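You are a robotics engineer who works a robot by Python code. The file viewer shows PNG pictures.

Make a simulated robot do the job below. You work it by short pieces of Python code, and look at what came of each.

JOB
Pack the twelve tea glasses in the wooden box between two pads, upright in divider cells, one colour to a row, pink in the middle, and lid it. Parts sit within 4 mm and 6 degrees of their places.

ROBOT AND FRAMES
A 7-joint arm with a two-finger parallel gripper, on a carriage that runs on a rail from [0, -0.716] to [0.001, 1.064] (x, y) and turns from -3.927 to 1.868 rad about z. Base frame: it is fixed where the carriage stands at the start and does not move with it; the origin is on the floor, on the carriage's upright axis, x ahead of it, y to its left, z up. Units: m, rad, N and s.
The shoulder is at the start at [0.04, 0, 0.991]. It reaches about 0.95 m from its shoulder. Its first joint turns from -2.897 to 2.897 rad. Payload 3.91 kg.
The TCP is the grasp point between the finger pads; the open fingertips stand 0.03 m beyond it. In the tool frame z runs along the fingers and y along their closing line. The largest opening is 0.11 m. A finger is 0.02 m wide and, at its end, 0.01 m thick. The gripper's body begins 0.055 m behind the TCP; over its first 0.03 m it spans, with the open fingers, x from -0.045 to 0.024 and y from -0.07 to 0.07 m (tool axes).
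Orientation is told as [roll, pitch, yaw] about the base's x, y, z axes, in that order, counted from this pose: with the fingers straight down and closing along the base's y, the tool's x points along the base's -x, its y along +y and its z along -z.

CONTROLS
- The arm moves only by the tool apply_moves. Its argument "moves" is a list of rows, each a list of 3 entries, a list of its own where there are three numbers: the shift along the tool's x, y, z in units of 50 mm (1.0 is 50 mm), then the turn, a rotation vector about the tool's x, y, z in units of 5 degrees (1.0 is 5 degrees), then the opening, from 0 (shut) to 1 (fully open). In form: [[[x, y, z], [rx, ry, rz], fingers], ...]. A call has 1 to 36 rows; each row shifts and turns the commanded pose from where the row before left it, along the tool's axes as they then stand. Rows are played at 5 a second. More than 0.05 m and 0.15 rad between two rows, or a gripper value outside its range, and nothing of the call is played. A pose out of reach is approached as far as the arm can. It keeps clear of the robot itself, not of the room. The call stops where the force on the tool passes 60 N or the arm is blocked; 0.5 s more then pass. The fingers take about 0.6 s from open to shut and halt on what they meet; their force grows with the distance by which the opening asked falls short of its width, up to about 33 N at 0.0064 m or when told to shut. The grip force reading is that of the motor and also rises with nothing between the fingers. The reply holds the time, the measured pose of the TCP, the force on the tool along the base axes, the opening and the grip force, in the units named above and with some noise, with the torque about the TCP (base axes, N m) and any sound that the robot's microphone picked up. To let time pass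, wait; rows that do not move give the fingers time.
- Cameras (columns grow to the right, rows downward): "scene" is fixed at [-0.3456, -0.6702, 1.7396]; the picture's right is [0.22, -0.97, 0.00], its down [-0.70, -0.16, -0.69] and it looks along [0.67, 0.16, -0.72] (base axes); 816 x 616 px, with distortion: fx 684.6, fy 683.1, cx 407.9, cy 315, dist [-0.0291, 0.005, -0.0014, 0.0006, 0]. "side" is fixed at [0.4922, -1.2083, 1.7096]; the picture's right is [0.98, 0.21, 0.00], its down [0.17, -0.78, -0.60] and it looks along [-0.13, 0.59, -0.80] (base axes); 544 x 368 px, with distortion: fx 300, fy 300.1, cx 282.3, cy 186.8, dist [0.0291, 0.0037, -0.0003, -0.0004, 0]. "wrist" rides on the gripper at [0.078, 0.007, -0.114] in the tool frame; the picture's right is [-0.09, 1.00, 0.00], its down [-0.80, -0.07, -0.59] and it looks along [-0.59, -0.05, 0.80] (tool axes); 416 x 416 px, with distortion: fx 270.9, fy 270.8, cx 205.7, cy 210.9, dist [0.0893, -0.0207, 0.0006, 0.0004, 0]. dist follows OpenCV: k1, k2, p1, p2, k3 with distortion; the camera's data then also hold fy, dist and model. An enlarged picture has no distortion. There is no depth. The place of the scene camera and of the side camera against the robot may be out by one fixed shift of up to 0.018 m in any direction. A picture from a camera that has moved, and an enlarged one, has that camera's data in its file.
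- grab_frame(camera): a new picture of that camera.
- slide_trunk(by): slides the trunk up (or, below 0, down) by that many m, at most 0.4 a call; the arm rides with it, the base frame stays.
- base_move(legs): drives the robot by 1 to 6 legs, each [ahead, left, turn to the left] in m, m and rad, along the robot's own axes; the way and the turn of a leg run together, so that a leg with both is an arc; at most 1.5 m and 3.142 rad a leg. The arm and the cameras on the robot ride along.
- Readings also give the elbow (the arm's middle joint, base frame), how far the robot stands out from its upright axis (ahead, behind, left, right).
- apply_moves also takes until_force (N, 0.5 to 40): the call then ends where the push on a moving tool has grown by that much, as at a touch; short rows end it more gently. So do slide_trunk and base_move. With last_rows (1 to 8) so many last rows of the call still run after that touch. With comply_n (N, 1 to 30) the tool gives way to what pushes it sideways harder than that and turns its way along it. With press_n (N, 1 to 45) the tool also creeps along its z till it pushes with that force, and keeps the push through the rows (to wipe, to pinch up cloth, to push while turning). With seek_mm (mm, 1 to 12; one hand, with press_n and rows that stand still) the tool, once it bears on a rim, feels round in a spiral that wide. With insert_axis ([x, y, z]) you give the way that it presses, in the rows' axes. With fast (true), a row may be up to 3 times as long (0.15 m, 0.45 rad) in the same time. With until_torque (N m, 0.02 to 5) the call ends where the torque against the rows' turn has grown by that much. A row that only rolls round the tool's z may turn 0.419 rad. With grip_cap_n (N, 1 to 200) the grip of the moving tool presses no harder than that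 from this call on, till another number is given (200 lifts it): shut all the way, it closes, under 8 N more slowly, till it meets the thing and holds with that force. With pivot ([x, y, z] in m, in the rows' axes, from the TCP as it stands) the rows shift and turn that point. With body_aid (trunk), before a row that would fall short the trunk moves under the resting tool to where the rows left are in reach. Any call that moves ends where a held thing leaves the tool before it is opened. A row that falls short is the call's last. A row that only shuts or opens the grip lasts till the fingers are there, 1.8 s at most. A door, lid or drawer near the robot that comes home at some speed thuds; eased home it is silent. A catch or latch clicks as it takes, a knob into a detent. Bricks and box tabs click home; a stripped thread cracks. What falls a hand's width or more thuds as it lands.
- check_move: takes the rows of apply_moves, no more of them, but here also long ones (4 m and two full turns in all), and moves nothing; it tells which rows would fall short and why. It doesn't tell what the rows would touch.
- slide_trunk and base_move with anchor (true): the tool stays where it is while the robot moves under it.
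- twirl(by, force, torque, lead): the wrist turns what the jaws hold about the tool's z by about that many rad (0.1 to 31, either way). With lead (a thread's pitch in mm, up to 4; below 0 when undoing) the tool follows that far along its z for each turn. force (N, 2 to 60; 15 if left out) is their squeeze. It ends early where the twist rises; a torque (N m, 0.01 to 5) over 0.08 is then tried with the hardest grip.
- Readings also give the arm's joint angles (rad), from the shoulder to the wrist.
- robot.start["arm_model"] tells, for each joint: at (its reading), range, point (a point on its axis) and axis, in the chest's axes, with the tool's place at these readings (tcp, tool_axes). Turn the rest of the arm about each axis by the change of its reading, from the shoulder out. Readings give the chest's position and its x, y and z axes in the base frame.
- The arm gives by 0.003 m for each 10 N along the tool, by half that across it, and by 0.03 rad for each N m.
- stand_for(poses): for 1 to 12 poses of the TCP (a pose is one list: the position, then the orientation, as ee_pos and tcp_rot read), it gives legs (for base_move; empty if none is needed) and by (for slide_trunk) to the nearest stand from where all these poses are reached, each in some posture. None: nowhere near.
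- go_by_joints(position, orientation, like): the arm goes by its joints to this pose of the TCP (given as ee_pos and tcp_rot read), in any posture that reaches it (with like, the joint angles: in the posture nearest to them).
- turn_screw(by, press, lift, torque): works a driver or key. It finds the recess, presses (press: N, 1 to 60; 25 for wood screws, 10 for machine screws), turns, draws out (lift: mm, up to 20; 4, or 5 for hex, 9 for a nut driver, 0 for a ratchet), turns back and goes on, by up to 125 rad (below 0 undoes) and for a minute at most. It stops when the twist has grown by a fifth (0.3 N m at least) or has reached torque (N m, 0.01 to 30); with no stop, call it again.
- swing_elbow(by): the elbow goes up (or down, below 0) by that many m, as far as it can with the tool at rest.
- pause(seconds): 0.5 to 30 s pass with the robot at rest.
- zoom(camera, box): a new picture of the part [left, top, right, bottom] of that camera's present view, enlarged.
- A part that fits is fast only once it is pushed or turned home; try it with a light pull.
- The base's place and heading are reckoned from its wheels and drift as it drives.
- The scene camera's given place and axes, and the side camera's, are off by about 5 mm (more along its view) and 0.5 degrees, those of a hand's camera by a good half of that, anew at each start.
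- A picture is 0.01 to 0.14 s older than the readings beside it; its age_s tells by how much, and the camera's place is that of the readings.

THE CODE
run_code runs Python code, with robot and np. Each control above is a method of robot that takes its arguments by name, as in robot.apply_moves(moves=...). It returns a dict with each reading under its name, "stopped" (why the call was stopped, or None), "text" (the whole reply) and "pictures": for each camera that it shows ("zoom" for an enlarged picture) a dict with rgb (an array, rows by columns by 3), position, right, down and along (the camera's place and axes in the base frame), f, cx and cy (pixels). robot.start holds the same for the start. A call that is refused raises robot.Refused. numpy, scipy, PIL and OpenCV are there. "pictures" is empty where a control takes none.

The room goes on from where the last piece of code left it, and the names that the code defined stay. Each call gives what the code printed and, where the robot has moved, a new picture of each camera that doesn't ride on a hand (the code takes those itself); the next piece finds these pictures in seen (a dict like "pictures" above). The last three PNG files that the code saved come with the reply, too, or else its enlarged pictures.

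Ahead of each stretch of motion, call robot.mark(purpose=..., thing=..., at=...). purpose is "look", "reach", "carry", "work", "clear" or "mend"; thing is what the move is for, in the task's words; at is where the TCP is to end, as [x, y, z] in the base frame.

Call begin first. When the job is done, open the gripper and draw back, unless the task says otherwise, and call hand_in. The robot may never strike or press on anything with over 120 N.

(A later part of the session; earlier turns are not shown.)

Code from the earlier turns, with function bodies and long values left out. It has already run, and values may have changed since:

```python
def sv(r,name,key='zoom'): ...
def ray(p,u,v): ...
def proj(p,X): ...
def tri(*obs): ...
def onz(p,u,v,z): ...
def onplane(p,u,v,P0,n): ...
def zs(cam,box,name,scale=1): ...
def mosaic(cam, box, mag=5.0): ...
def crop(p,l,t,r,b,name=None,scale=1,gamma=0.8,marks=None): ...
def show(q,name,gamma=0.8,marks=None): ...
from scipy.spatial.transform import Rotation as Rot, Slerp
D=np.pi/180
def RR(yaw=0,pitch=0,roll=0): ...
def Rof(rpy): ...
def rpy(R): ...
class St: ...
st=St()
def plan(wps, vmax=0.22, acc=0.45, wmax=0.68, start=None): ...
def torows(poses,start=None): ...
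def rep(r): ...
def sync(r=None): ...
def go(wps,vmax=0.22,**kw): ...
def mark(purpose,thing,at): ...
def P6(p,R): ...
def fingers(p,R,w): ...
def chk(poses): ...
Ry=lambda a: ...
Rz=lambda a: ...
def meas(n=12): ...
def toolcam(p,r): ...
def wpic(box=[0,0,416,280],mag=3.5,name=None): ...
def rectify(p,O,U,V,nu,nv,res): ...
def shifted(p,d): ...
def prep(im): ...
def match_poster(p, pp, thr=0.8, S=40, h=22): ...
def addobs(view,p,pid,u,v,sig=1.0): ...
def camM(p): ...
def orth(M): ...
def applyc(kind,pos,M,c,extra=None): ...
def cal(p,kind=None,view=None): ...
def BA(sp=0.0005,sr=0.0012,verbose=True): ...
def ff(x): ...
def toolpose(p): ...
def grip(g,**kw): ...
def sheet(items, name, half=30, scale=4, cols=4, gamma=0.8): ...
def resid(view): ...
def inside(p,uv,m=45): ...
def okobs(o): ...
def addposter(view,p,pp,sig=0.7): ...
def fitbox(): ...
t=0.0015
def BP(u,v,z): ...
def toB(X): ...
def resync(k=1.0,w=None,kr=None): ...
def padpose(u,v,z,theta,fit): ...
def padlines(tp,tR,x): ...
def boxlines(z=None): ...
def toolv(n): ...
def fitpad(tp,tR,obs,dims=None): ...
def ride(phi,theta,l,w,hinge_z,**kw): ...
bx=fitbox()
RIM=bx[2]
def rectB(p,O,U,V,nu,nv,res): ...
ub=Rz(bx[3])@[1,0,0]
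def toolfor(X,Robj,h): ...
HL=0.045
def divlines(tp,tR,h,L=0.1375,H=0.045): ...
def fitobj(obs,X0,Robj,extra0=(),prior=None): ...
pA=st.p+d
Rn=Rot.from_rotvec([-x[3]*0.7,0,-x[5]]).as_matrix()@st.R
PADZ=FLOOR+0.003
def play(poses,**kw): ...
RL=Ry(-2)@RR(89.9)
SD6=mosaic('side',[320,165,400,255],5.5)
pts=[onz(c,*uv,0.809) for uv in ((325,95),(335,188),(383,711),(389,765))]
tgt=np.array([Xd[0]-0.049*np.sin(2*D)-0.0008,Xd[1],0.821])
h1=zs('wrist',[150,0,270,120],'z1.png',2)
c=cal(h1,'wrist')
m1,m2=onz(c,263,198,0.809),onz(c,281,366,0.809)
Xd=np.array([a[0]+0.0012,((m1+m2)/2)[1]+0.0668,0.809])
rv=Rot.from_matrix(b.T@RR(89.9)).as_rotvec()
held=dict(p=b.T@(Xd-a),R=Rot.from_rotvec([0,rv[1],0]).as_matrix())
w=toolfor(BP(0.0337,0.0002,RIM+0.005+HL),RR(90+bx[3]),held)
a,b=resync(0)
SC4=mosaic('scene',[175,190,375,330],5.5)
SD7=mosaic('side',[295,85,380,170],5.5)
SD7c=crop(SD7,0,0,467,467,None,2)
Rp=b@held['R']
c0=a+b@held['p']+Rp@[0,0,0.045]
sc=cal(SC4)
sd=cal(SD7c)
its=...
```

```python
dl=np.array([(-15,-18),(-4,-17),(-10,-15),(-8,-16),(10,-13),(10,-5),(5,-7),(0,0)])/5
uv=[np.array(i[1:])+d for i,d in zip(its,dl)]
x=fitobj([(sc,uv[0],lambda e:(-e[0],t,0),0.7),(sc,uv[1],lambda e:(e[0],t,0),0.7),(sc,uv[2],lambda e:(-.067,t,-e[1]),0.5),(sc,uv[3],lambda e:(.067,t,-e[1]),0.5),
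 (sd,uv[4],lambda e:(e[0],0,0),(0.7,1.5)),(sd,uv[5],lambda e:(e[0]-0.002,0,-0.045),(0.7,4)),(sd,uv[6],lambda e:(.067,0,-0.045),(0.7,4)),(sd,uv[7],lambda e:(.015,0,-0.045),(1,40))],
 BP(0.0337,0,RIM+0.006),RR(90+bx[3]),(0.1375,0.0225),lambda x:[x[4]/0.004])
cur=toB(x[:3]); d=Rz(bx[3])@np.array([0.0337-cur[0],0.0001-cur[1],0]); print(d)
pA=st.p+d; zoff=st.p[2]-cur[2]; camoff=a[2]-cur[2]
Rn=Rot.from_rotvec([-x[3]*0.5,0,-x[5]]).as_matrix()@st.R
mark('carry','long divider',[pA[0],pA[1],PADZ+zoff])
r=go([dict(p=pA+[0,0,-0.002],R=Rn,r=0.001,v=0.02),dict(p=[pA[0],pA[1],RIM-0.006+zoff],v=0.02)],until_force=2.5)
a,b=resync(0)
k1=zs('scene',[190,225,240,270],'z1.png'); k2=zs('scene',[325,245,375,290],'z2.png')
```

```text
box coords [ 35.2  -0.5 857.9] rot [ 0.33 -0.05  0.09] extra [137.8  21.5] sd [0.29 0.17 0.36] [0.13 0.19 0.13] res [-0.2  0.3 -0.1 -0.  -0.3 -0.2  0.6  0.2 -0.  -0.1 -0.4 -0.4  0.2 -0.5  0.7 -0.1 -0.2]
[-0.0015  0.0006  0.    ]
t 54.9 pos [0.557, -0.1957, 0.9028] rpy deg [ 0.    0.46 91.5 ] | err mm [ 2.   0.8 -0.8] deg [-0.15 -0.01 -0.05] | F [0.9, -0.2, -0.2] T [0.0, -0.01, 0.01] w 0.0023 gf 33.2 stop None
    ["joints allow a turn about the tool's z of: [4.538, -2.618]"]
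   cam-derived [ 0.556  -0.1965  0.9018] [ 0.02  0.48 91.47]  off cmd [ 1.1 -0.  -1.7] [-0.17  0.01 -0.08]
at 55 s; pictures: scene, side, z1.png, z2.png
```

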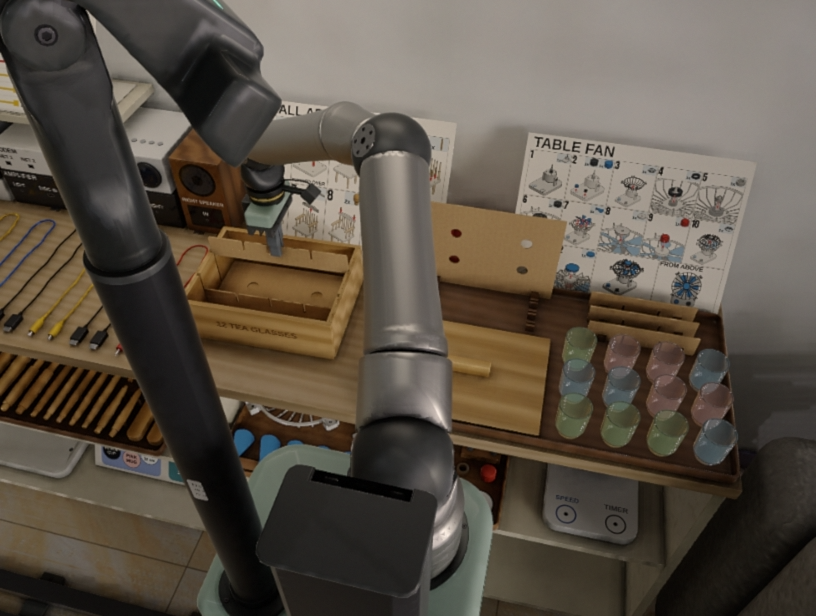

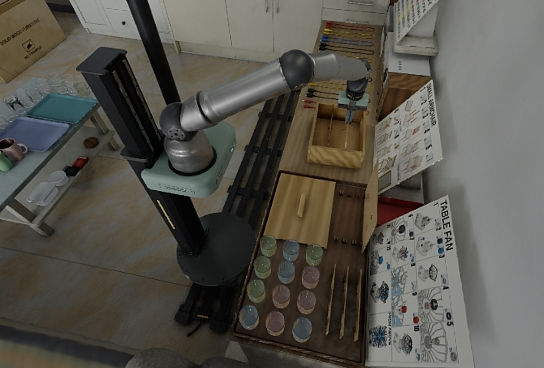

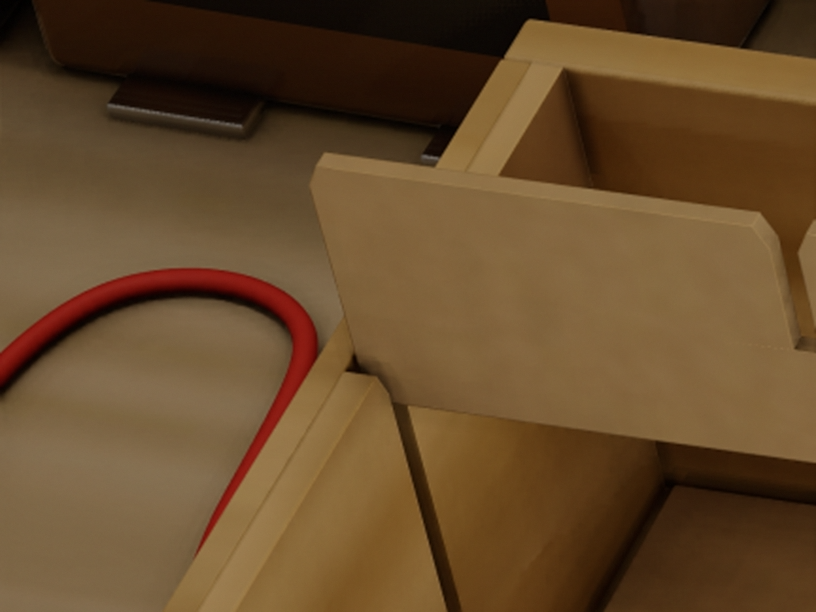

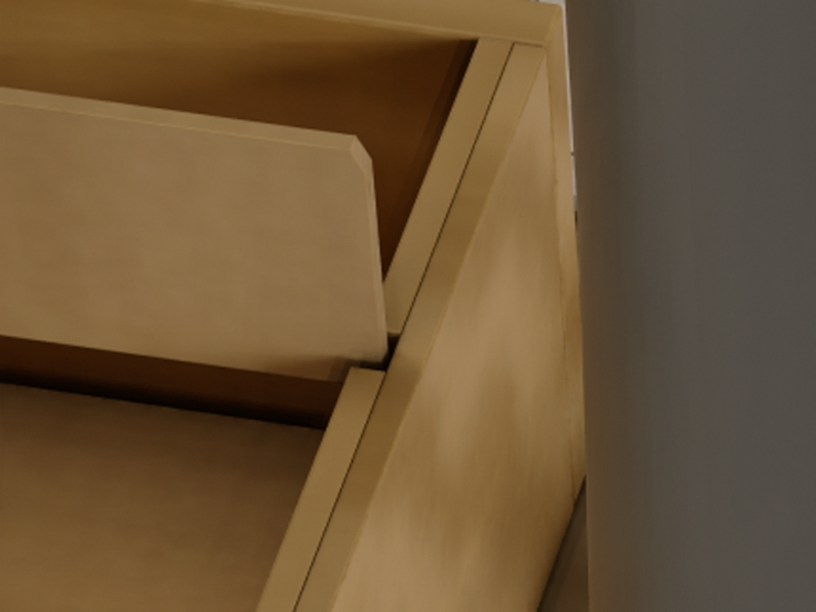

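```python
r=go([dict(p=[pA[0],pA[1]-0.001,RIM-0.015+zoff],v=0.025,r=0.003),dict(p=[pA[0],pA[1]-0.001,PADZ-0.002+zoff],v=0.025)],until_force=4)
a,b=resync(0); print('foot z by camera pose',a[2]-camoff)
SC5=mosaic('scene',[175,215,375,370],4); show(cal(SC5),'z2.png',marks=[np.array([BP(u,-0.1337,PADZ+0.045),BP(u,0.1337,PADZ+0.045)]) for u in (-0.0348,0.0322)]+boxlines())
```

```text
t 58.5 pos [0.5565, -0.1976, 0.8275] rpy deg [-0.23  0.11 91.5 ] | err mm [ 1.5 -0.1  1.5] deg [ 0.2  -0.23 -0.05] | F [0.7, 1.4, 2.8] T [0.2, -0.07, -0.02] w 0.0023 gf 32.9 stop None
    ["joints allow a turn about the tool's z of: [4.538, -2.618]"]
   cam-derived [ 0.5567 -0.1982  0.8263] [-0.36  0.23 91.57]  off cmd [ 1.8 -0.7  0.4] [ 0.09 -0.36  0.02]
foot z by camera pose 0.7695727658796705
at 59 s; pictures: scene, side, z2.png
```

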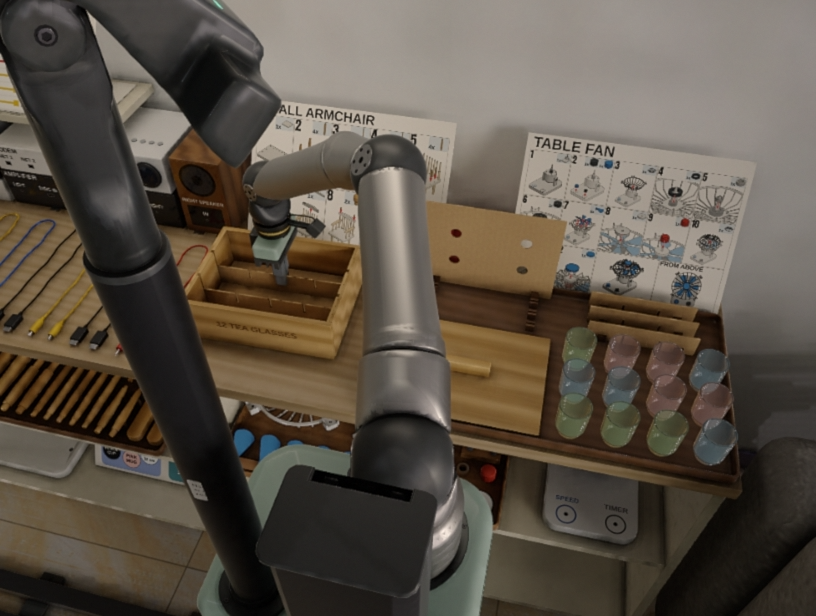

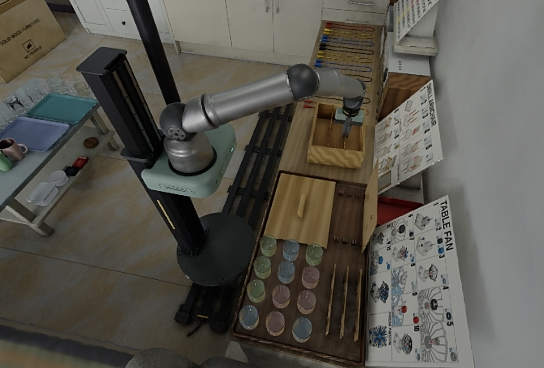

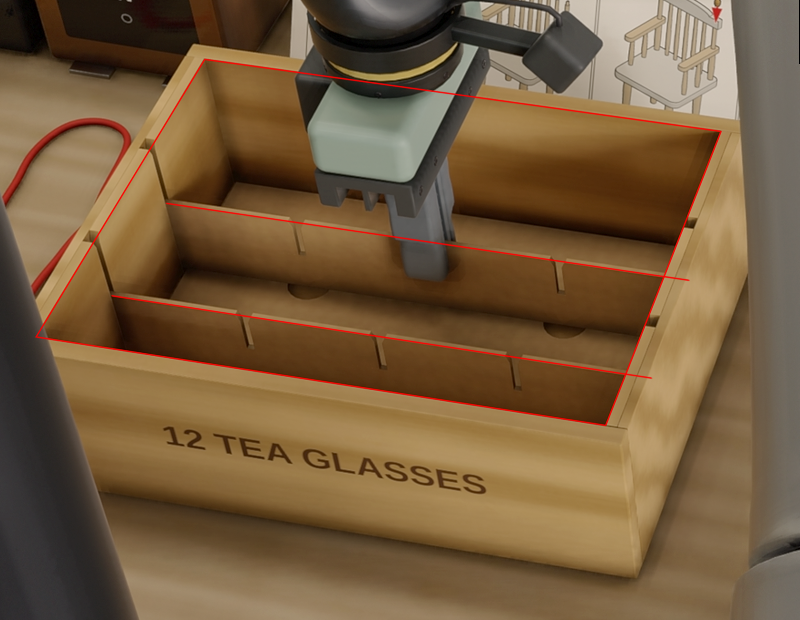

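```python
resync(0.6)
mark('clear','long divider',st.p+[0,0,0.09])
r=grip(0.016)
SY=-0.8922
print(chk([(st.p+[0,0,0.1],st.R),([0.56,-0.8,0.925],RR(90)),([0.659,SY,0.88],RR(90)),([0.659,SY,0.82],RR(90)),([0.659,SY,0.90],RR(90)),([0.53,-0.85,0.93],RR(70))]))
mark('reach','short divider',[0.5795,SY,0.858])
r=go([dict(p=st.p+[0,0,0.03],v=0.1,r=0.01),dict(p=st.p+[0,-0.02,0.095],r=0.05),dict(p=[0.56,-0.85,0.915],R=RR(90),r=0.06),dict(p=[0.5795,SY,0.875],r=0.015,v=0.15),dict(p=[0.5795,SY,0.858],v=0.06)])
a,b=resync(0)
W10=wpic(name='z1.png',mag=3.5)
SC6=mosaic('scene',[175,215,375,370],5.5); show(cal(SC6),'z2.png')
```

```text
cam-derived [ 0.5567 -0.1982  0.8263] [-0.36  0.23 91.57]  off cmd [ 1.8 -0.7  0.4] [ 0.09 -0.36  0.02]
t 59.1 pos [0.5573, -0.1981, 0.8269] rpy deg [ 0.34  0.23 91.44] | err mm [ 1.3 -0.2  0.7] deg [ 0.02  0.56 -0.12] | F [0.8, 0.6, 0.0] T [0.0, 0.0, -0.01] w 0.0164 gf 0.0 stop None
    ['mean force: [-0.12, 0.62, 1.48]', "joints allow a turn about the tool's z of: [4.538, -2.618]"]
every row is in reach
t 64.2 pos [0.5789, -0.8921, 0.8591] rpy deg [ 0.11  0.06 90.24] | err mm [-0.6  0.1  1.1] deg [-0.06  0.11  0.24] | F [0.1, -0.5, 0.2] T [0.03, 0.01, 0.0] w 0.0164 gf 0.1 stop None
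    ["joints allow a turn about the tool's z of: [5.585, -1.396]"]
   cam-derived [ 0.5791 -0.8906  0.8601] [ 0.06 -0.08 90.18]  off cmd [-0.4  1.6  2.1] [0.08 0.06 0.18]
at 64 s; pictures: scene, side, z1.png, z2.png
```

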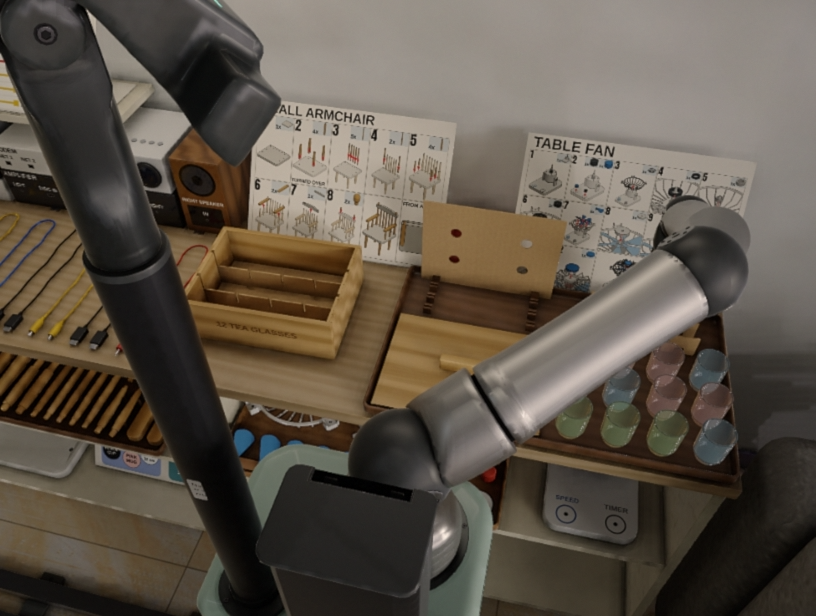

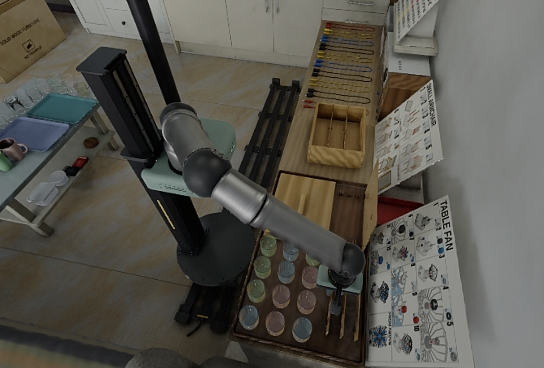

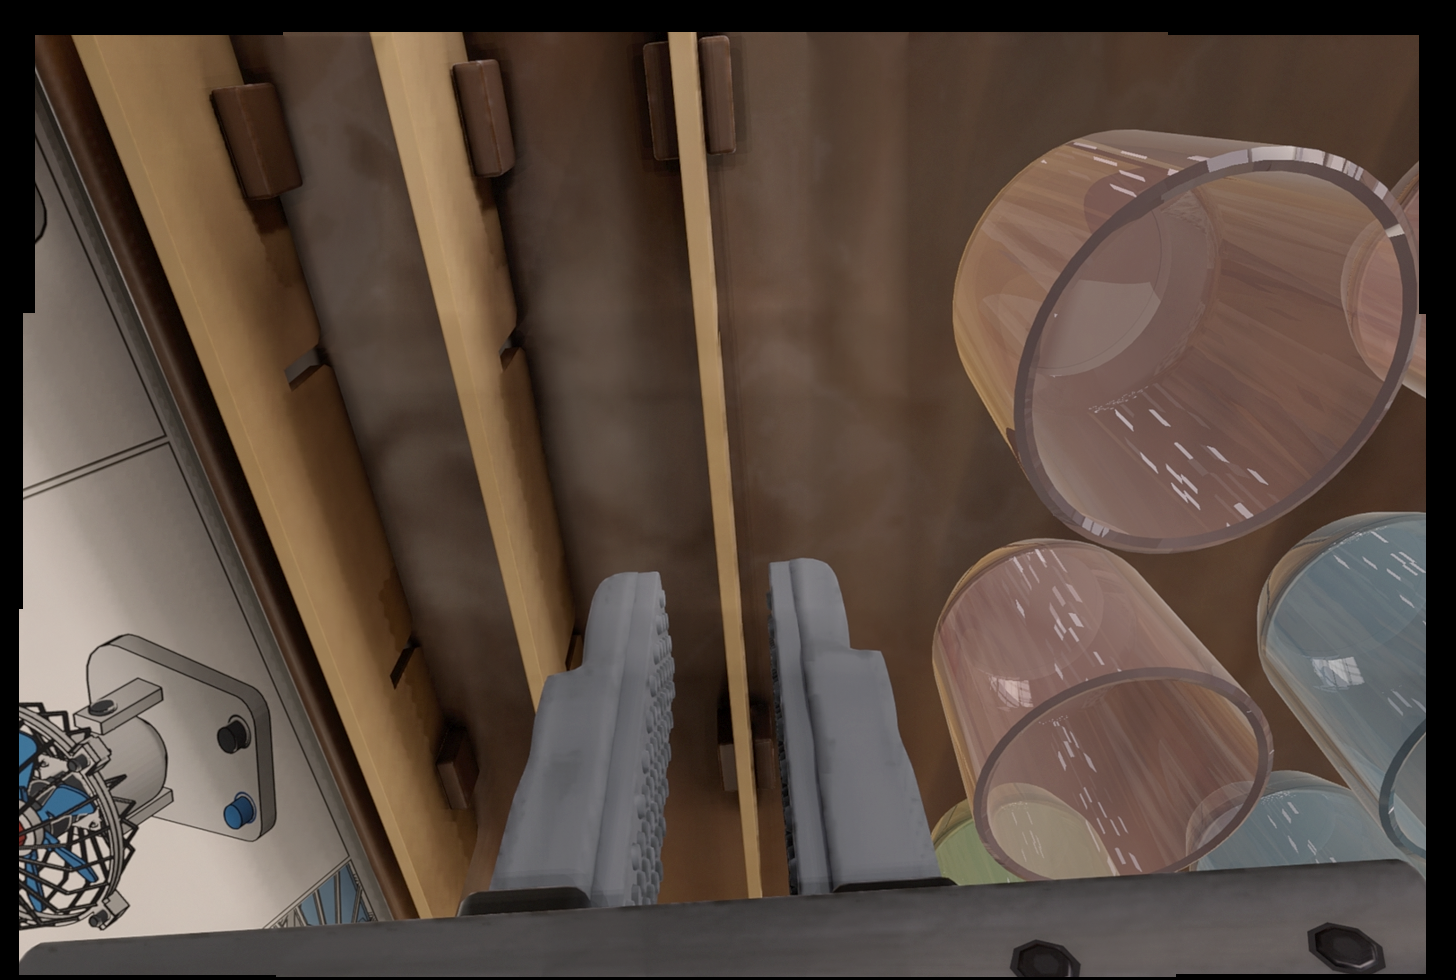

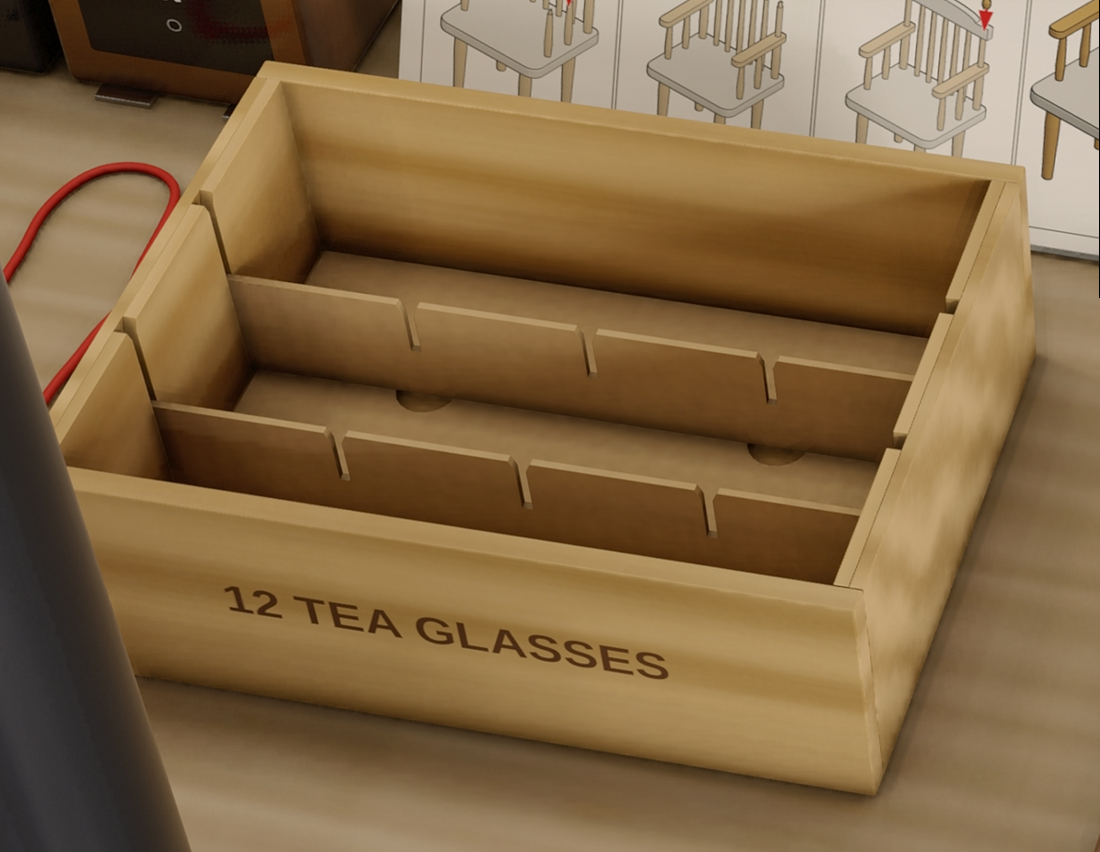

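```python
c=cal(W10)
print('S1 top',onz(c,682,35,.809),onz(c,720,500,.809),onz(c,754,890,.809))
print('S2 top',onz(c,384,35,.809),onz(c,530,660,.809))
print('S3 top',onz(c,86,38,.809),onz(c,428,912,.809))
ex=np.array([1.,0,0])
print('S3 slots',onplane(c,289,380,[0.6577,0,0],ex),onplane(c,393,684,[0.6577,0,0],ex),'S2',onplane(c,502,360,[0.618,0,0],ex))
def circfit(P):
    P=np.array(P)[:,:2]; A=np.c_[2*P,np.ones(len(P))]; s=np.linalg.lstsq(A,(P**2).sum(1),rcond=None)[0]; r=np.sqrt(s[2]+s[0]**2+s[1]**2); return s[:2],r,np.round((np.linalg.norm(P-s[:2],axis=1)-r)*1e3,2)
for z in (0.830,0.832,0.834):
    print(z,circfit([onz(c,*uv,z) for uv in ((1014,412),(1160,553),(1419,300),(1280,145),(1100,234),(1345,478))]),circfit([onz(c,*uv,z) for uv in ((1032,410),(1160,539),(1402,300),(1280,163))])[1],circfit([onz(c,*uv,z) for uv in ((973,800),(1165,668),(1274,755),(1040,703))]))
sc=cal(SC6)
for u,uvs in ((-0.035,((345.5,479),(528,507),(713,536))),(0.032,((417,349),(592.5,375),(771,402)))):
    print([np.round(toB(onplane(sc,*uv,BP(u,0,0.8),ub))*1e3,1) for uv in uvs])
```

```text
S1 top [ 0.5789 -0.9691  0.809 ] [ 0.5793 -0.9028  0.809 ] [ 0.5794 -0.8045  0.809 ]
S2 top [ 0.6191 -0.9725  0.809 ] [ 0.6196 -0.8728  0.809 ]
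S3 top [ 0.6594 -0.9755  0.809 ] [ 0.6589 -0.8038  0.809 ]
S3 slots [ 0.6577 -0.9241  0.7879] [ 0.6577 -0.8567  0.7885] S2 [ 0.618  -0.9238  0.7861]
0.83 (array([ 0.507 , -0.9238]), np.float64(0.02777023552125304), array([ 0.21, -0.57, -0.92,  0.47, -0.2 ,  0.97])) 0.025262967791962115 (array([ 0.5075, -0.847 ]), np.float64(0.0278072501841002), array([-0.09, -0.17,  0.06,  0.2 ]))
0.832 (array([ 0.508 , -0.9244]), np.float64(0.027370175472870066), array([ 0.21, -0.56, -0.91,  0.46, -0.2 ,  0.96])) 0.02489902762628261 (array([ 0.5085, -0.8488]), np.float64(0.027406656899791722), array([-0.09, -0.17,  0.06,  0.19]))
0.834 (array([ 0.509 , -0.9251]), np.float64(0.026970115424505874), array([ 0.21, -0.56, -0.89,  0.45, -0.2 ,  0.94])) 0.024535087460577584 (array([ 0.5094, -0.8505]), np.float64(0.027006063615468222), array([-0.08, -0.17,  0.06,  0.19]))
[array([-35. ,  66.9, 793.4]), array([-35. ,  -0.1, 793.5]), array([-35. , -67. , 793.3])]
[array([ 32. ,  65.5, 794.3]), array([ 32. ,  -1. , 794.3]), array([ 32. , -67.6, 794.1])]
at 64 s; pictures: none, as the robot has not moved
```

```python
def pickS(tgt,R):
    mark('reach','short divider',tgt)
    go([dict(p=tgt,R=R,v=0.06,g=0.013)]); grip(0)
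    return resync(0.4)
def carryS(v,held):
    w=toolfor(BP(0.0002,v,RIM+0.005+HL),RR(bx[3]),held); mark('carry','short divider',w['p']); p=st.p.copy()
    go([dict(p=p+[0,0,0.022],v=0.06,r=0.005),dict(p=[p[0]-0.012,p[1],0.915],r=0.03),dict(p=[0.515,-0.80,0.935],R=RR(72),r=0.06),dict(p=w['p']+[0,-0.012,0.018],R=w['R'],r=0.015),dict(v=0.05,**w)])
    return resync(0)
tgt=st.p+[-0.0007,0.0002,-0.038]
a,b=pickS(tgt,Rz(-0.25)@st.R)
rv=Rot.from_matrix(b.T@RR(89.9)).as_rotvec(); held=dict(p=b.T@(np.array([a[0],-0.8906,0.810])-a),R=Rot.from_rotvec([0,rv[1],0]).as_matrix()); held['p'][1]=-0.0011; print(held['p'],rv/D)
a,b=carryS(0.0664,held)
def lookS(a,b,held):
    global SCs,SDs_,its,sc,sd
    SCs=mosaic('scene',[185,205,335,345],5.5); sc=cal(SCs); show(sc,'z2.png',marks=divlines(a,b,held,0.0995))
    q=mosaic('side',[300,85,380,160],5.5); SDs_=crop(q,0,0,440,412,None,2.2); sd=cal(SDs_); show(sd,'z3.png',marks=divlines(a,b,held,0.0995))
lookS(a,b,held)
```

```text
t 65.8 pos [0.5782, -0.8914, 0.8211] rpy deg [ 0.06 -0.06 89.73] | err mm [-0.6  0.6  1.1] deg [ 0.06  0.06 -0.02] | F [0.2, -0.4, 0.2] T [-0.01, 0.0, 0.02] w 0.0131 gf 0.0 stop None
    ["joints allow a turn about the tool's z of: [5.585, -1.571]"]
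t 66.4 pos [0.5782, -0.8913, 0.821] rpy deg [ 0.06 -0.06 89.78] | err mm [-0.6  0.7  1. ] deg [0.06 0.06 0.03] | F [-0.5, -0.6, -0.5] T [-0.01, -0.01, 0.02] w 0.0018 gf 33.5 stop None
    ['mean force: [0.07, 0.16, -0.21]', "joints allow a turn about the tool's z of: [5.585, -1.571]"]
   cam-derived [ 0.5777 -0.8908  0.8203] [ 0.   -0.03 89.78]  off cmd [-1.1  1.2  0.3] [0.03 0.   0.03]
[-0.0002 -0.0011  0.0103] [ 0.0046  0.0265 -0.122 ]
t 71.9 pos [0.5228, -0.1312, 0.9118] rpy deg [0.   0.23 1.49] | err mm [ 0.9 -0.6 -0.7] deg [-0.01  0.26 -0.15] | F [0.7, -0.3, -0.6] T [-0.07, 0.01, -0.02] w 0.0018 gf 33.6 stop None
    ["joints allow a turn about the tool's z of: [2.793, -4.189]"]
   cam-derived [ 0.5247 -0.1292  0.9126] [-0.18  0.28  1.53]  off cmd [2.7 1.3 0.2] [-0.19  0.3  -0.1 ]
at 72 s; pictures: scene, side, z2.png, z3.png
```

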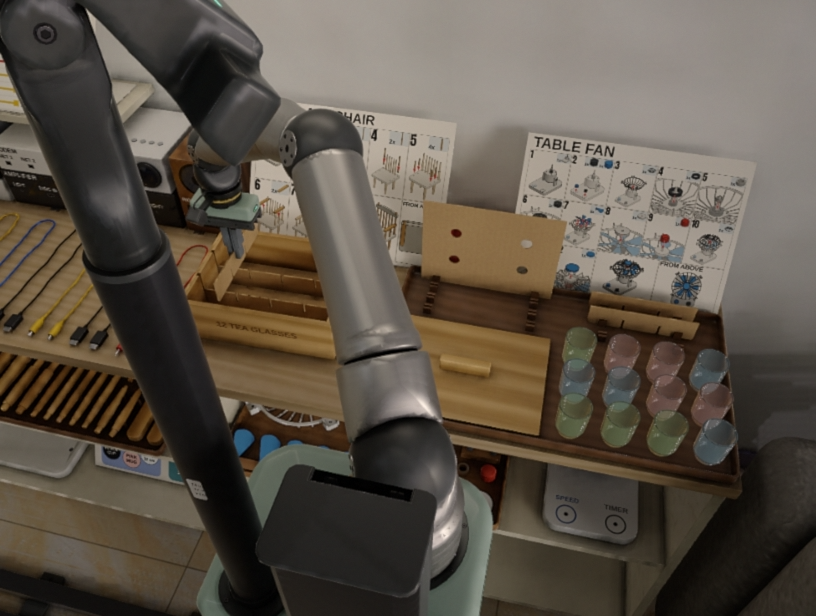

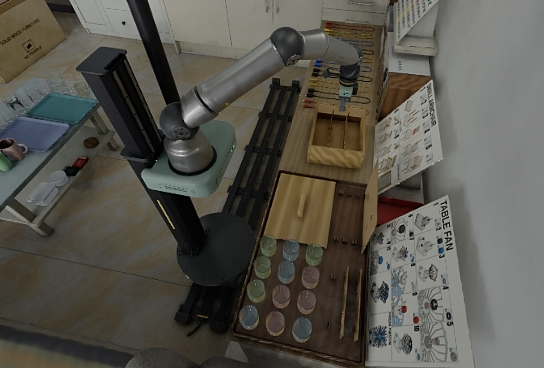

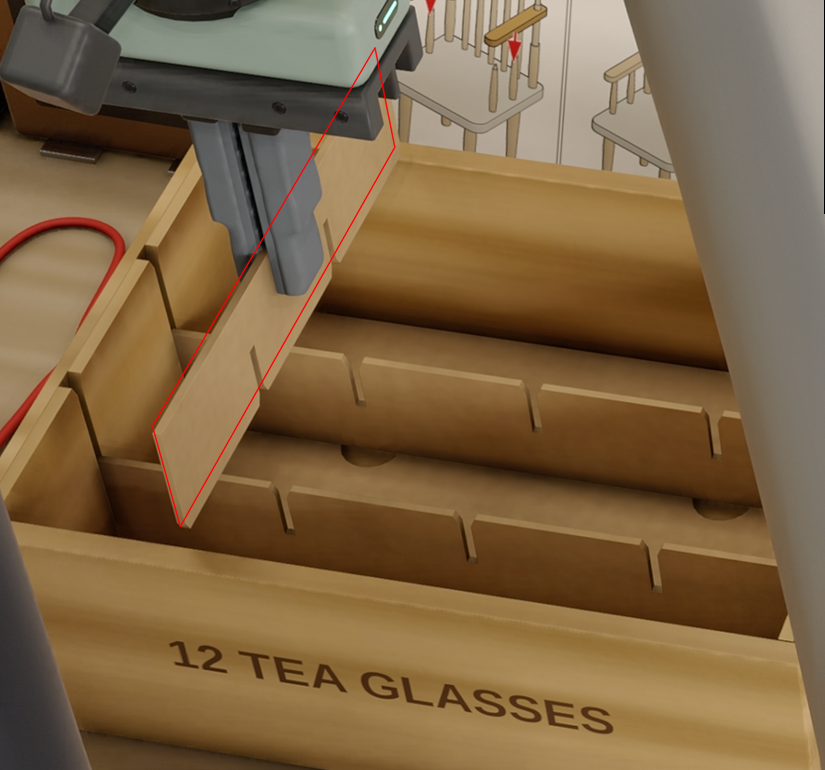

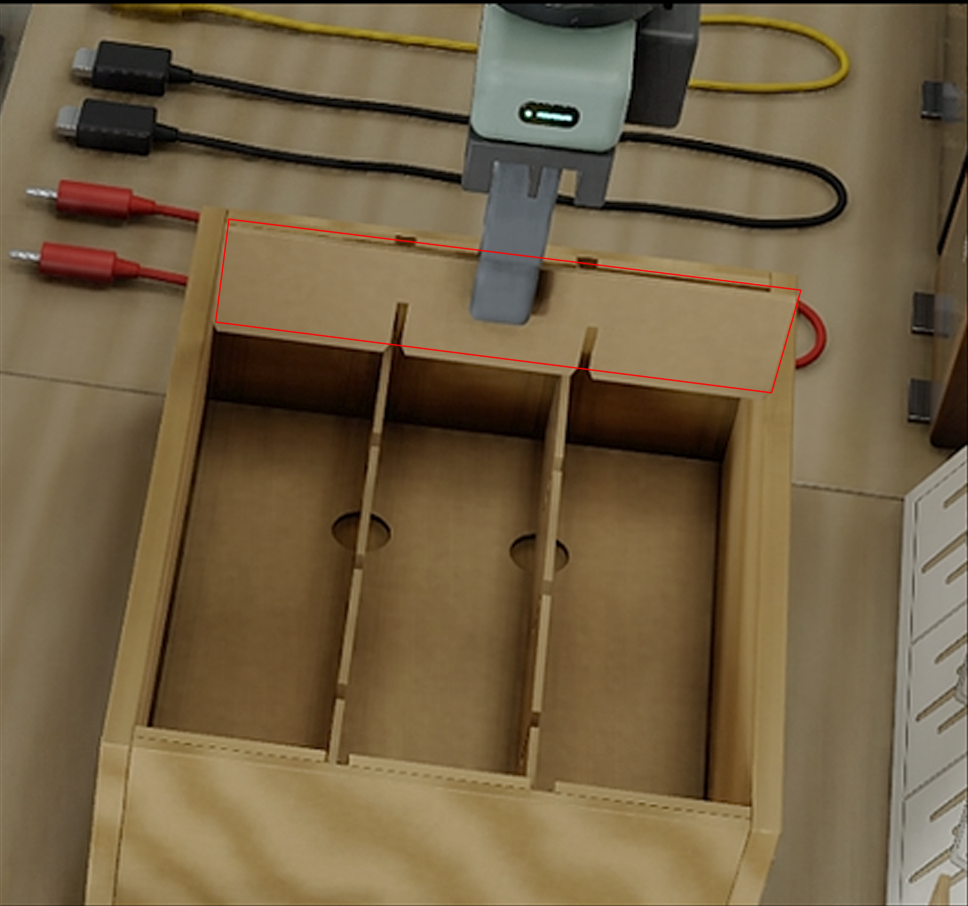

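```python
SF=[('sc',(.0995,-t,-.045)),('sc',(.0335,-t,-.0234)),('sc',(-.0335,-t,-.0234)),('sc',(.0975,-t,0)),('sd',(.0335,-t,-.0234)),('sd',(-.0335,-t,-.0234)),('sd',(.0975,-t,0)),('sd',(-.0975,-t,0))]
def sheetS(a,b,held):
    global its
    Rp=b@held['R']; c0=a+b@held['p']+Rp@[0,0,0.045]
    its=[((sc if k=='sc' else sd),*proj(sc if k=='sc' else sd,c0+Rp@q)[0]) for k,q in SF]; sheet(its,'z1.png',half=20,scale=7,cols=4)
    print(toB(c0))
sheetS(a,b,held)
```

```text
[0.0027 0.0675 0.8573]
at 72 s; pictures: z1.png
```

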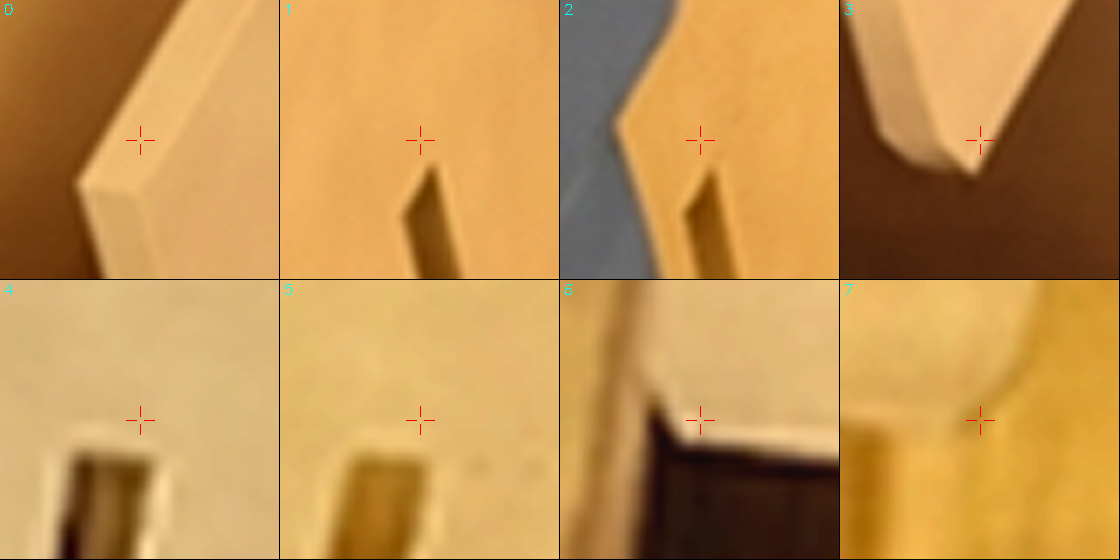

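```python
def fitS(dl,v,sg=(0.7,0.5,0.5,1.2,0.7,0.7,1.5,3)):
    obs=[]
    for (k,q),i,d_,s_ in zip(SF,its,dl,sg):
        if d_ is None: continue
        obs.append((i[0],np.array(i[1:])+np.array(d_)/7,(lambda e,q=q:(q[0],q[1],q[2] if abs(q[2]+.0234)>1e-6 else -e[0])),s_))
    return fitobj(obs,BP(0,v,RIM+0.005),RR(bx[3]),(0.0234,),lambda x:[x[3]/0.005,(x[6]-0.0234)/0.0005])
x=fitS([(-3,52),(-1.5,49.5),(-1.5,51),(-5,35),(-26,32),(-29,34),(-20,25),(-30,15)],0.0664)
```

```text
box coords [  1.7  67.7 855.2] rot [ 0.03  0.31 -0.16] extra [23.2] sd [0.17 0.2  0.35] [0.25 0.16 0.12] res [ 0.1 -0.7 -0.2  0.2  0.  -0.5 -0.1  1.3 -0.1  0.2  0.  -0.  -0.3  0.2  0.   0.7  0.1 -0.5]
at 72 s; pictures: none, as the robot has not moved
```

```python
def seatS(x,v):
    global pA,zoff,camoff
    cur=toB(x[:3]); d=Rz(bx[3])@np.array([0.0002-cur[0],v-cur[1],0]); print('corr',d)
    pA=st.p+d; zoff=st.p[2]-cur[2]; camoff=a[2]-cur[2]
    Rn=Rot.from_rotvec([-x[3]*0.3,-x[4]*0.6,-x[5]]).as_matrix()@st.R
    mark('carry','short divider',[pA[0],pA[1],PADZ+zoff])
    r=go([dict(p=pA+[0,0,-0.002],R=Rn,r=0.001,v=0.02),dict(p=[pA[0],pA[1],PADZ-0.002+zoff],v=0.025)],until_force=5)
    a2,b2=resync(0); print('foot z by camera pose',a2[2]-camoff,'by ee',r['ee_pos'][2]-camoff)
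    S=mosaic('scene',[185,225,365,345],5); show(cal(S),'z2.png',marks=[np.array([BP(-0.1,v-t,PADZ+0.045),BP(0.1,v-t,PADZ+0.045)])]+boxlines())
    return r
r=seatS(x,0.0664)
```

```text
corr [-0.0014 -0.0014  0.    ]
t 75.8 pos [0.5229, -0.1306, 0.827] rpy deg [ 0.   -0.11  1.55] | err mm [2.4 1.3 1.2] deg [ 0.01  0.1  -0.25] | F [-1.1, 0.2, 2.9] T [0.02, -0.25, -0.05] w 0.0018 gf 32.8 stop None
    ["joints allow a turn about the tool's z of: [2.793, -4.189]"]
   cam-derived [ 0.523  -0.1303  0.8263] [-0.19  0.01  1.52]  off cmd [2.5 1.6 0.5] [-0.18  0.21 -0.28]
foot z by camera pose 0.7688638227370015 by ee 0.7695526351767795
at 76 s; pictures: scene, side, z2.png
```

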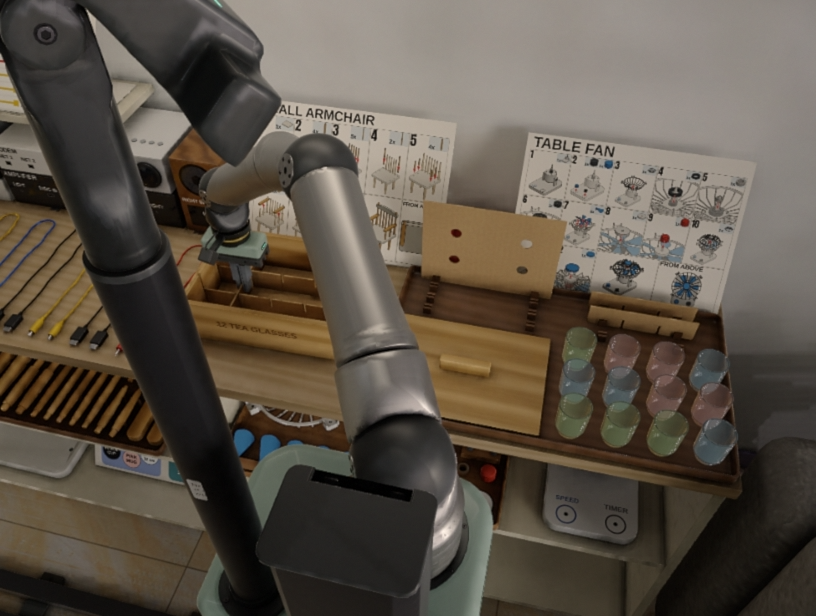

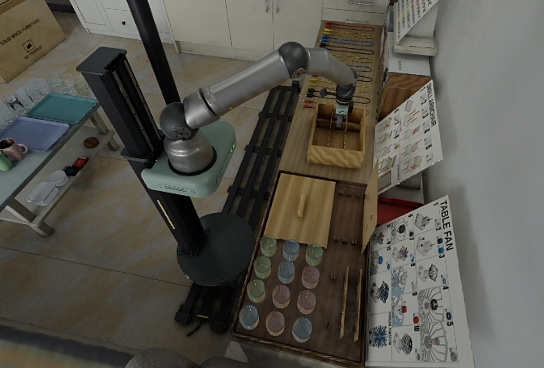

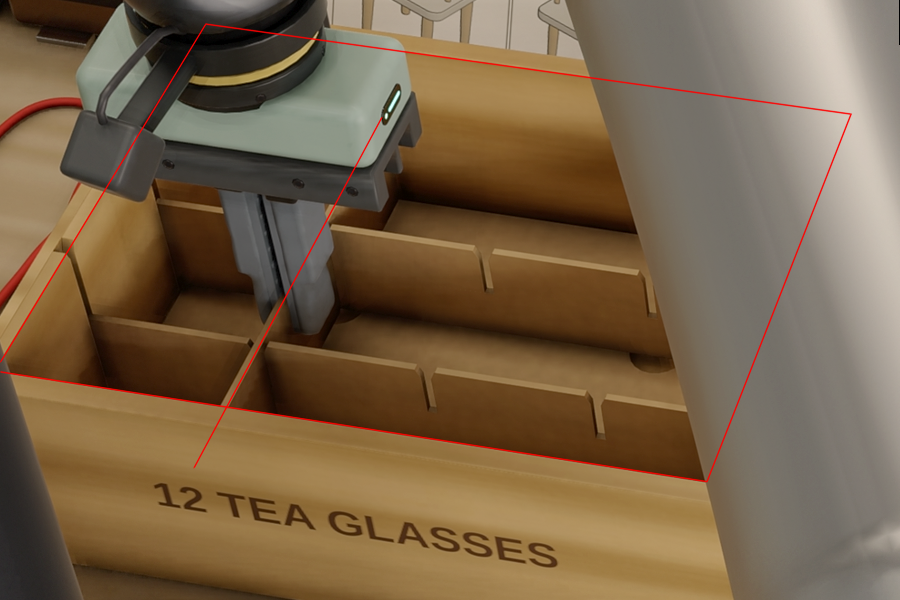

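```python
def reachS(X):
    resync(0.6)
    mark('clear','short divider',st.p+[0,0,0.09]); grip(0.016)
    mark('reach','short divider',[X,-0.8915,0.858])
    go([dict(p=st.p+[0,0,0.03],v=0.1,r=0.01),dict(p=st.p+[0,-0.02,0.095],r=0.05),dict(p=[0.55,-0.80,0.92],R=RR(85),r=0.06),dict(p=[X,-0.8915,0.88],R=RR(89.9),r=0.02,v=0.18),dict(p=[X,-0.8915,0.858],v=0.06)])
    return resync(0)
a,b=reachS(0.6185)
W11=wpic(name='z1.png',mag=3.5)
```

```text
cam-derived [ 0.523  -0.1303  0.8263] [-0.19  0.01  1.52]  off cmd [2.5 1.6 0.5] [-0.18  0.21 -0.28]
t 76.3 pos [0.5226, -0.132, 0.8246] rpy deg [ 0.   -0.11  1.55] | err mm [ 0.6 -1.  -1.5] deg [ 0.12 -0.03 -0.08] | F [-0.3, -0.3, -0.1] T [0.02, -0.02, -0.02] w 0.0157 gf 0.0 stop None
    ['mean force: [-0.21, 0.03, 1.02]', "joints allow a turn about the tool's z of: [2.793, -4.189]"]
t 81.8 pos [0.6199, -0.8914, 0.858] rpy deg [ 0.    0.   89.95] | err mm [1.4 0.1 0. ] deg [0.   0.   0.05] | F [0.7, 0.2, 0.9] T [-0.01, -0.01, -0.02] w 0.0157 gf 0.0 stop None
    ["joints allow a turn about the tool's z of: [5.411, -1.396]"]
   cam-derived [ 0.6201 -0.8918  0.8567] [-0.05  0.08 89.94]  off cmd [ 1.6 -0.3 -1.3] [-0.08 -0.05  0.04]
at 82 s; pictures: scene, side, z1.png
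```

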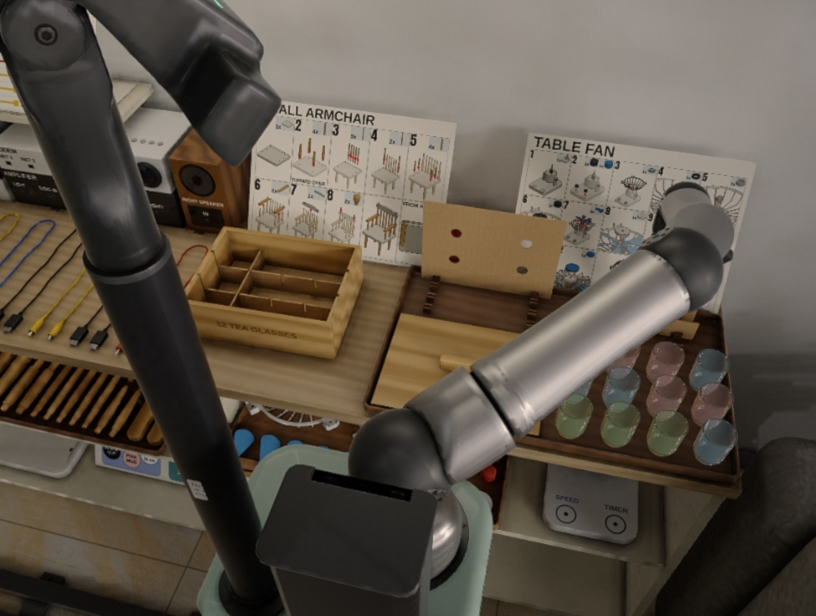

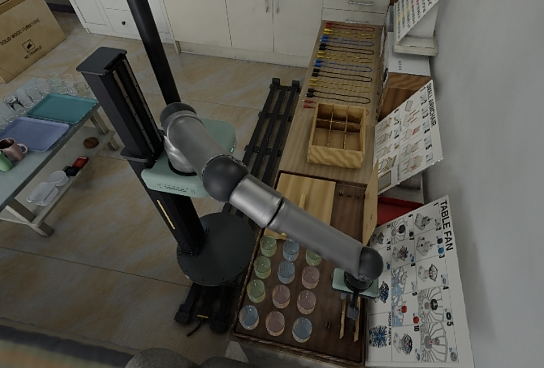

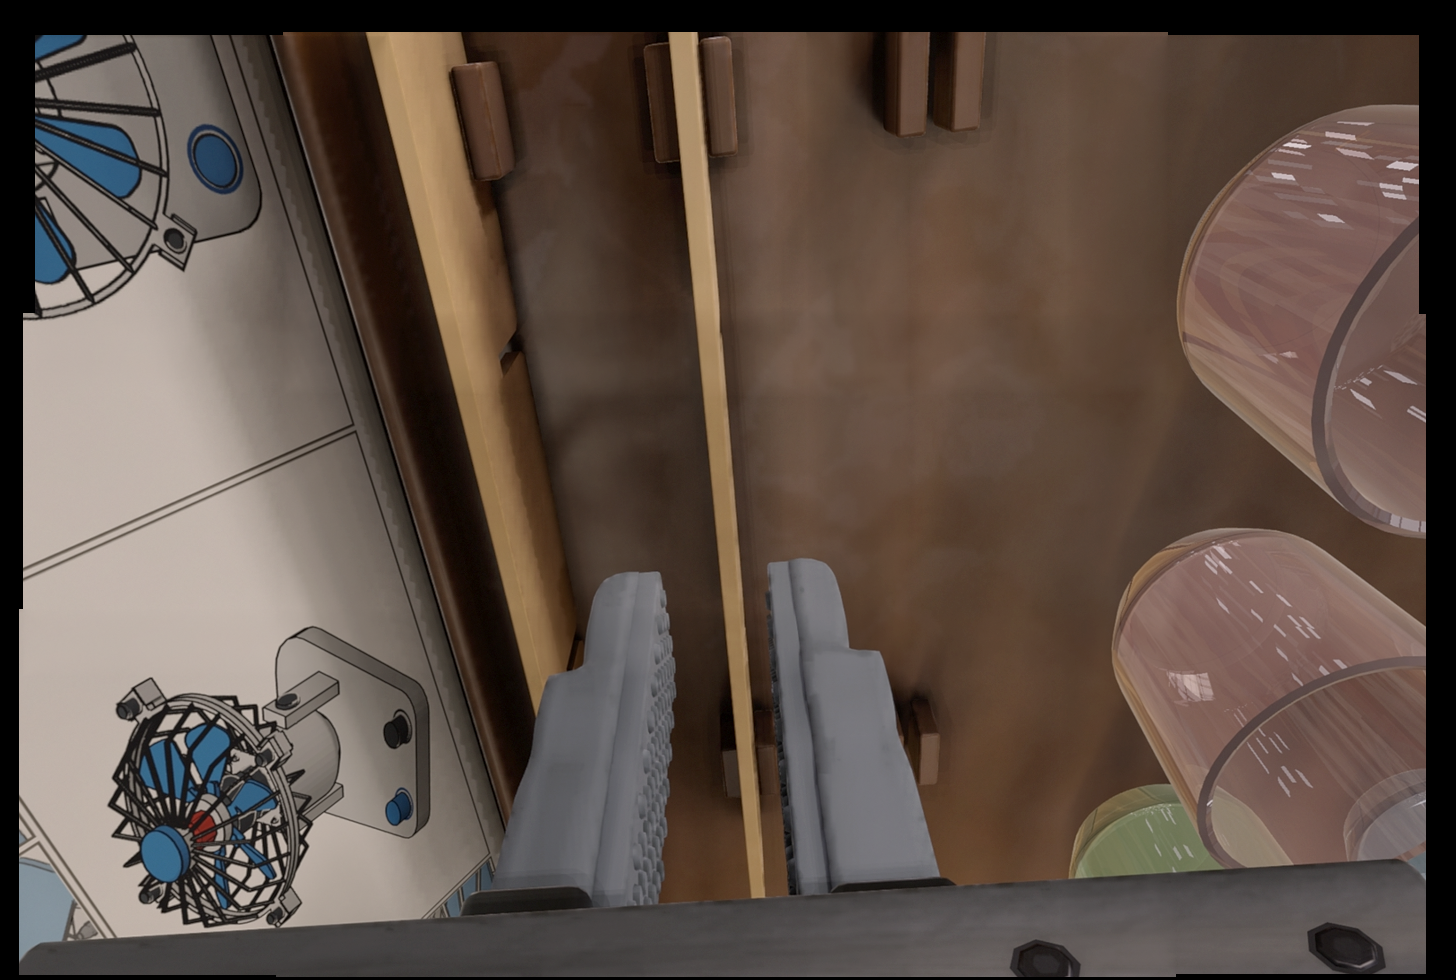

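```python
c=cal(W11); P=[onz(c,*uv,.808) for uv in ((682,35),(722,500),(757,890))]; print(P, onplane(c,501,364,[0.6587,0,0],ex))
tgt=st.p+[np.mean([p[0] for p in P])-0.0008-a[0],0,-0.0365]
a,b=pickS(tgt,st.R)
rv=Rot.from_matrix(b.T@RR(89.9)).as_rotvec(); held=dict(p=np.array([0,-0.0011,0.0118]),R=Rot.from_rotvec([0,rv[1],0]).as_matrix())
a,b=carryS(-0.0004,held)
lookS(a,b,held); sheetS(a,b,held)
```

```text
[array([ 0.6197, -0.9704,  0.808 ]), array([ 0.62 , -0.905,  0.808]), array([ 0.6201, -0.8084,  0.808 ])] [ 0.6587 -0.9253  0.7858]
t 83.0 pos [0.6192, -0.8898, 0.8208] rpy deg [ 0.    0.   89.95] | err mm [ 1.7  1.7 -0.7] deg [0.   0.   0.05] | F [0.2, 0.8, -0.6] T [-0.04, 0.0, -0.02] w 0.0139 gf 0.0 stop None
    ["joints allow a turn about the tool's z of: [5.411, -1.396]"]
t 83.5 pos [0.6192, -0.8898, 0.8213] rpy deg [ 0.06  0.   89.95] | err mm [ 1.7  1.7 -0.2] deg [0.   0.06 0.05] | F [0.0, 0.8, -0.2] T [0.0, 0.01, -0.01] w 0.0014 gf 32.7 stop None
    ['mean force: [0.25, 0.04, 0.33]', "joints allow a turn about the tool's z of: [5.411, -1.396]"]
   cam-derived [ 0.6185 -0.8926  0.8207] [-0.04 -0.05 89.93]  off cmd [ 1.  -1.1 -0.8] [ 0.05 -0.04  0.03]
t 88.9 pos [0.5254, -0.1967, 0.9141] rpy deg [-0.11  0.11  1.43] | err mm [1.4 0.6 0.2] deg [-0.12  0.16 -0.2 ] | F [-0.1, 0.4, -0.5] T [-0.02, 0.03, 0.0] w 0.0014 gf 33.5 stop None
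    ["joints allow a turn about the tool's z of: [2.967, -4.189]"]
   cam-derived [ 0.5254 -0.1961  0.9133] [-0.    0.22  1.51]  off cmd [ 1.4  1.2 -0.6] [-0.01  0.27 -0.12]
[0.0013 0.0008 0.8565]
at 89 s; pictures: scene, side, z2.png, z3.png, z1.png
```

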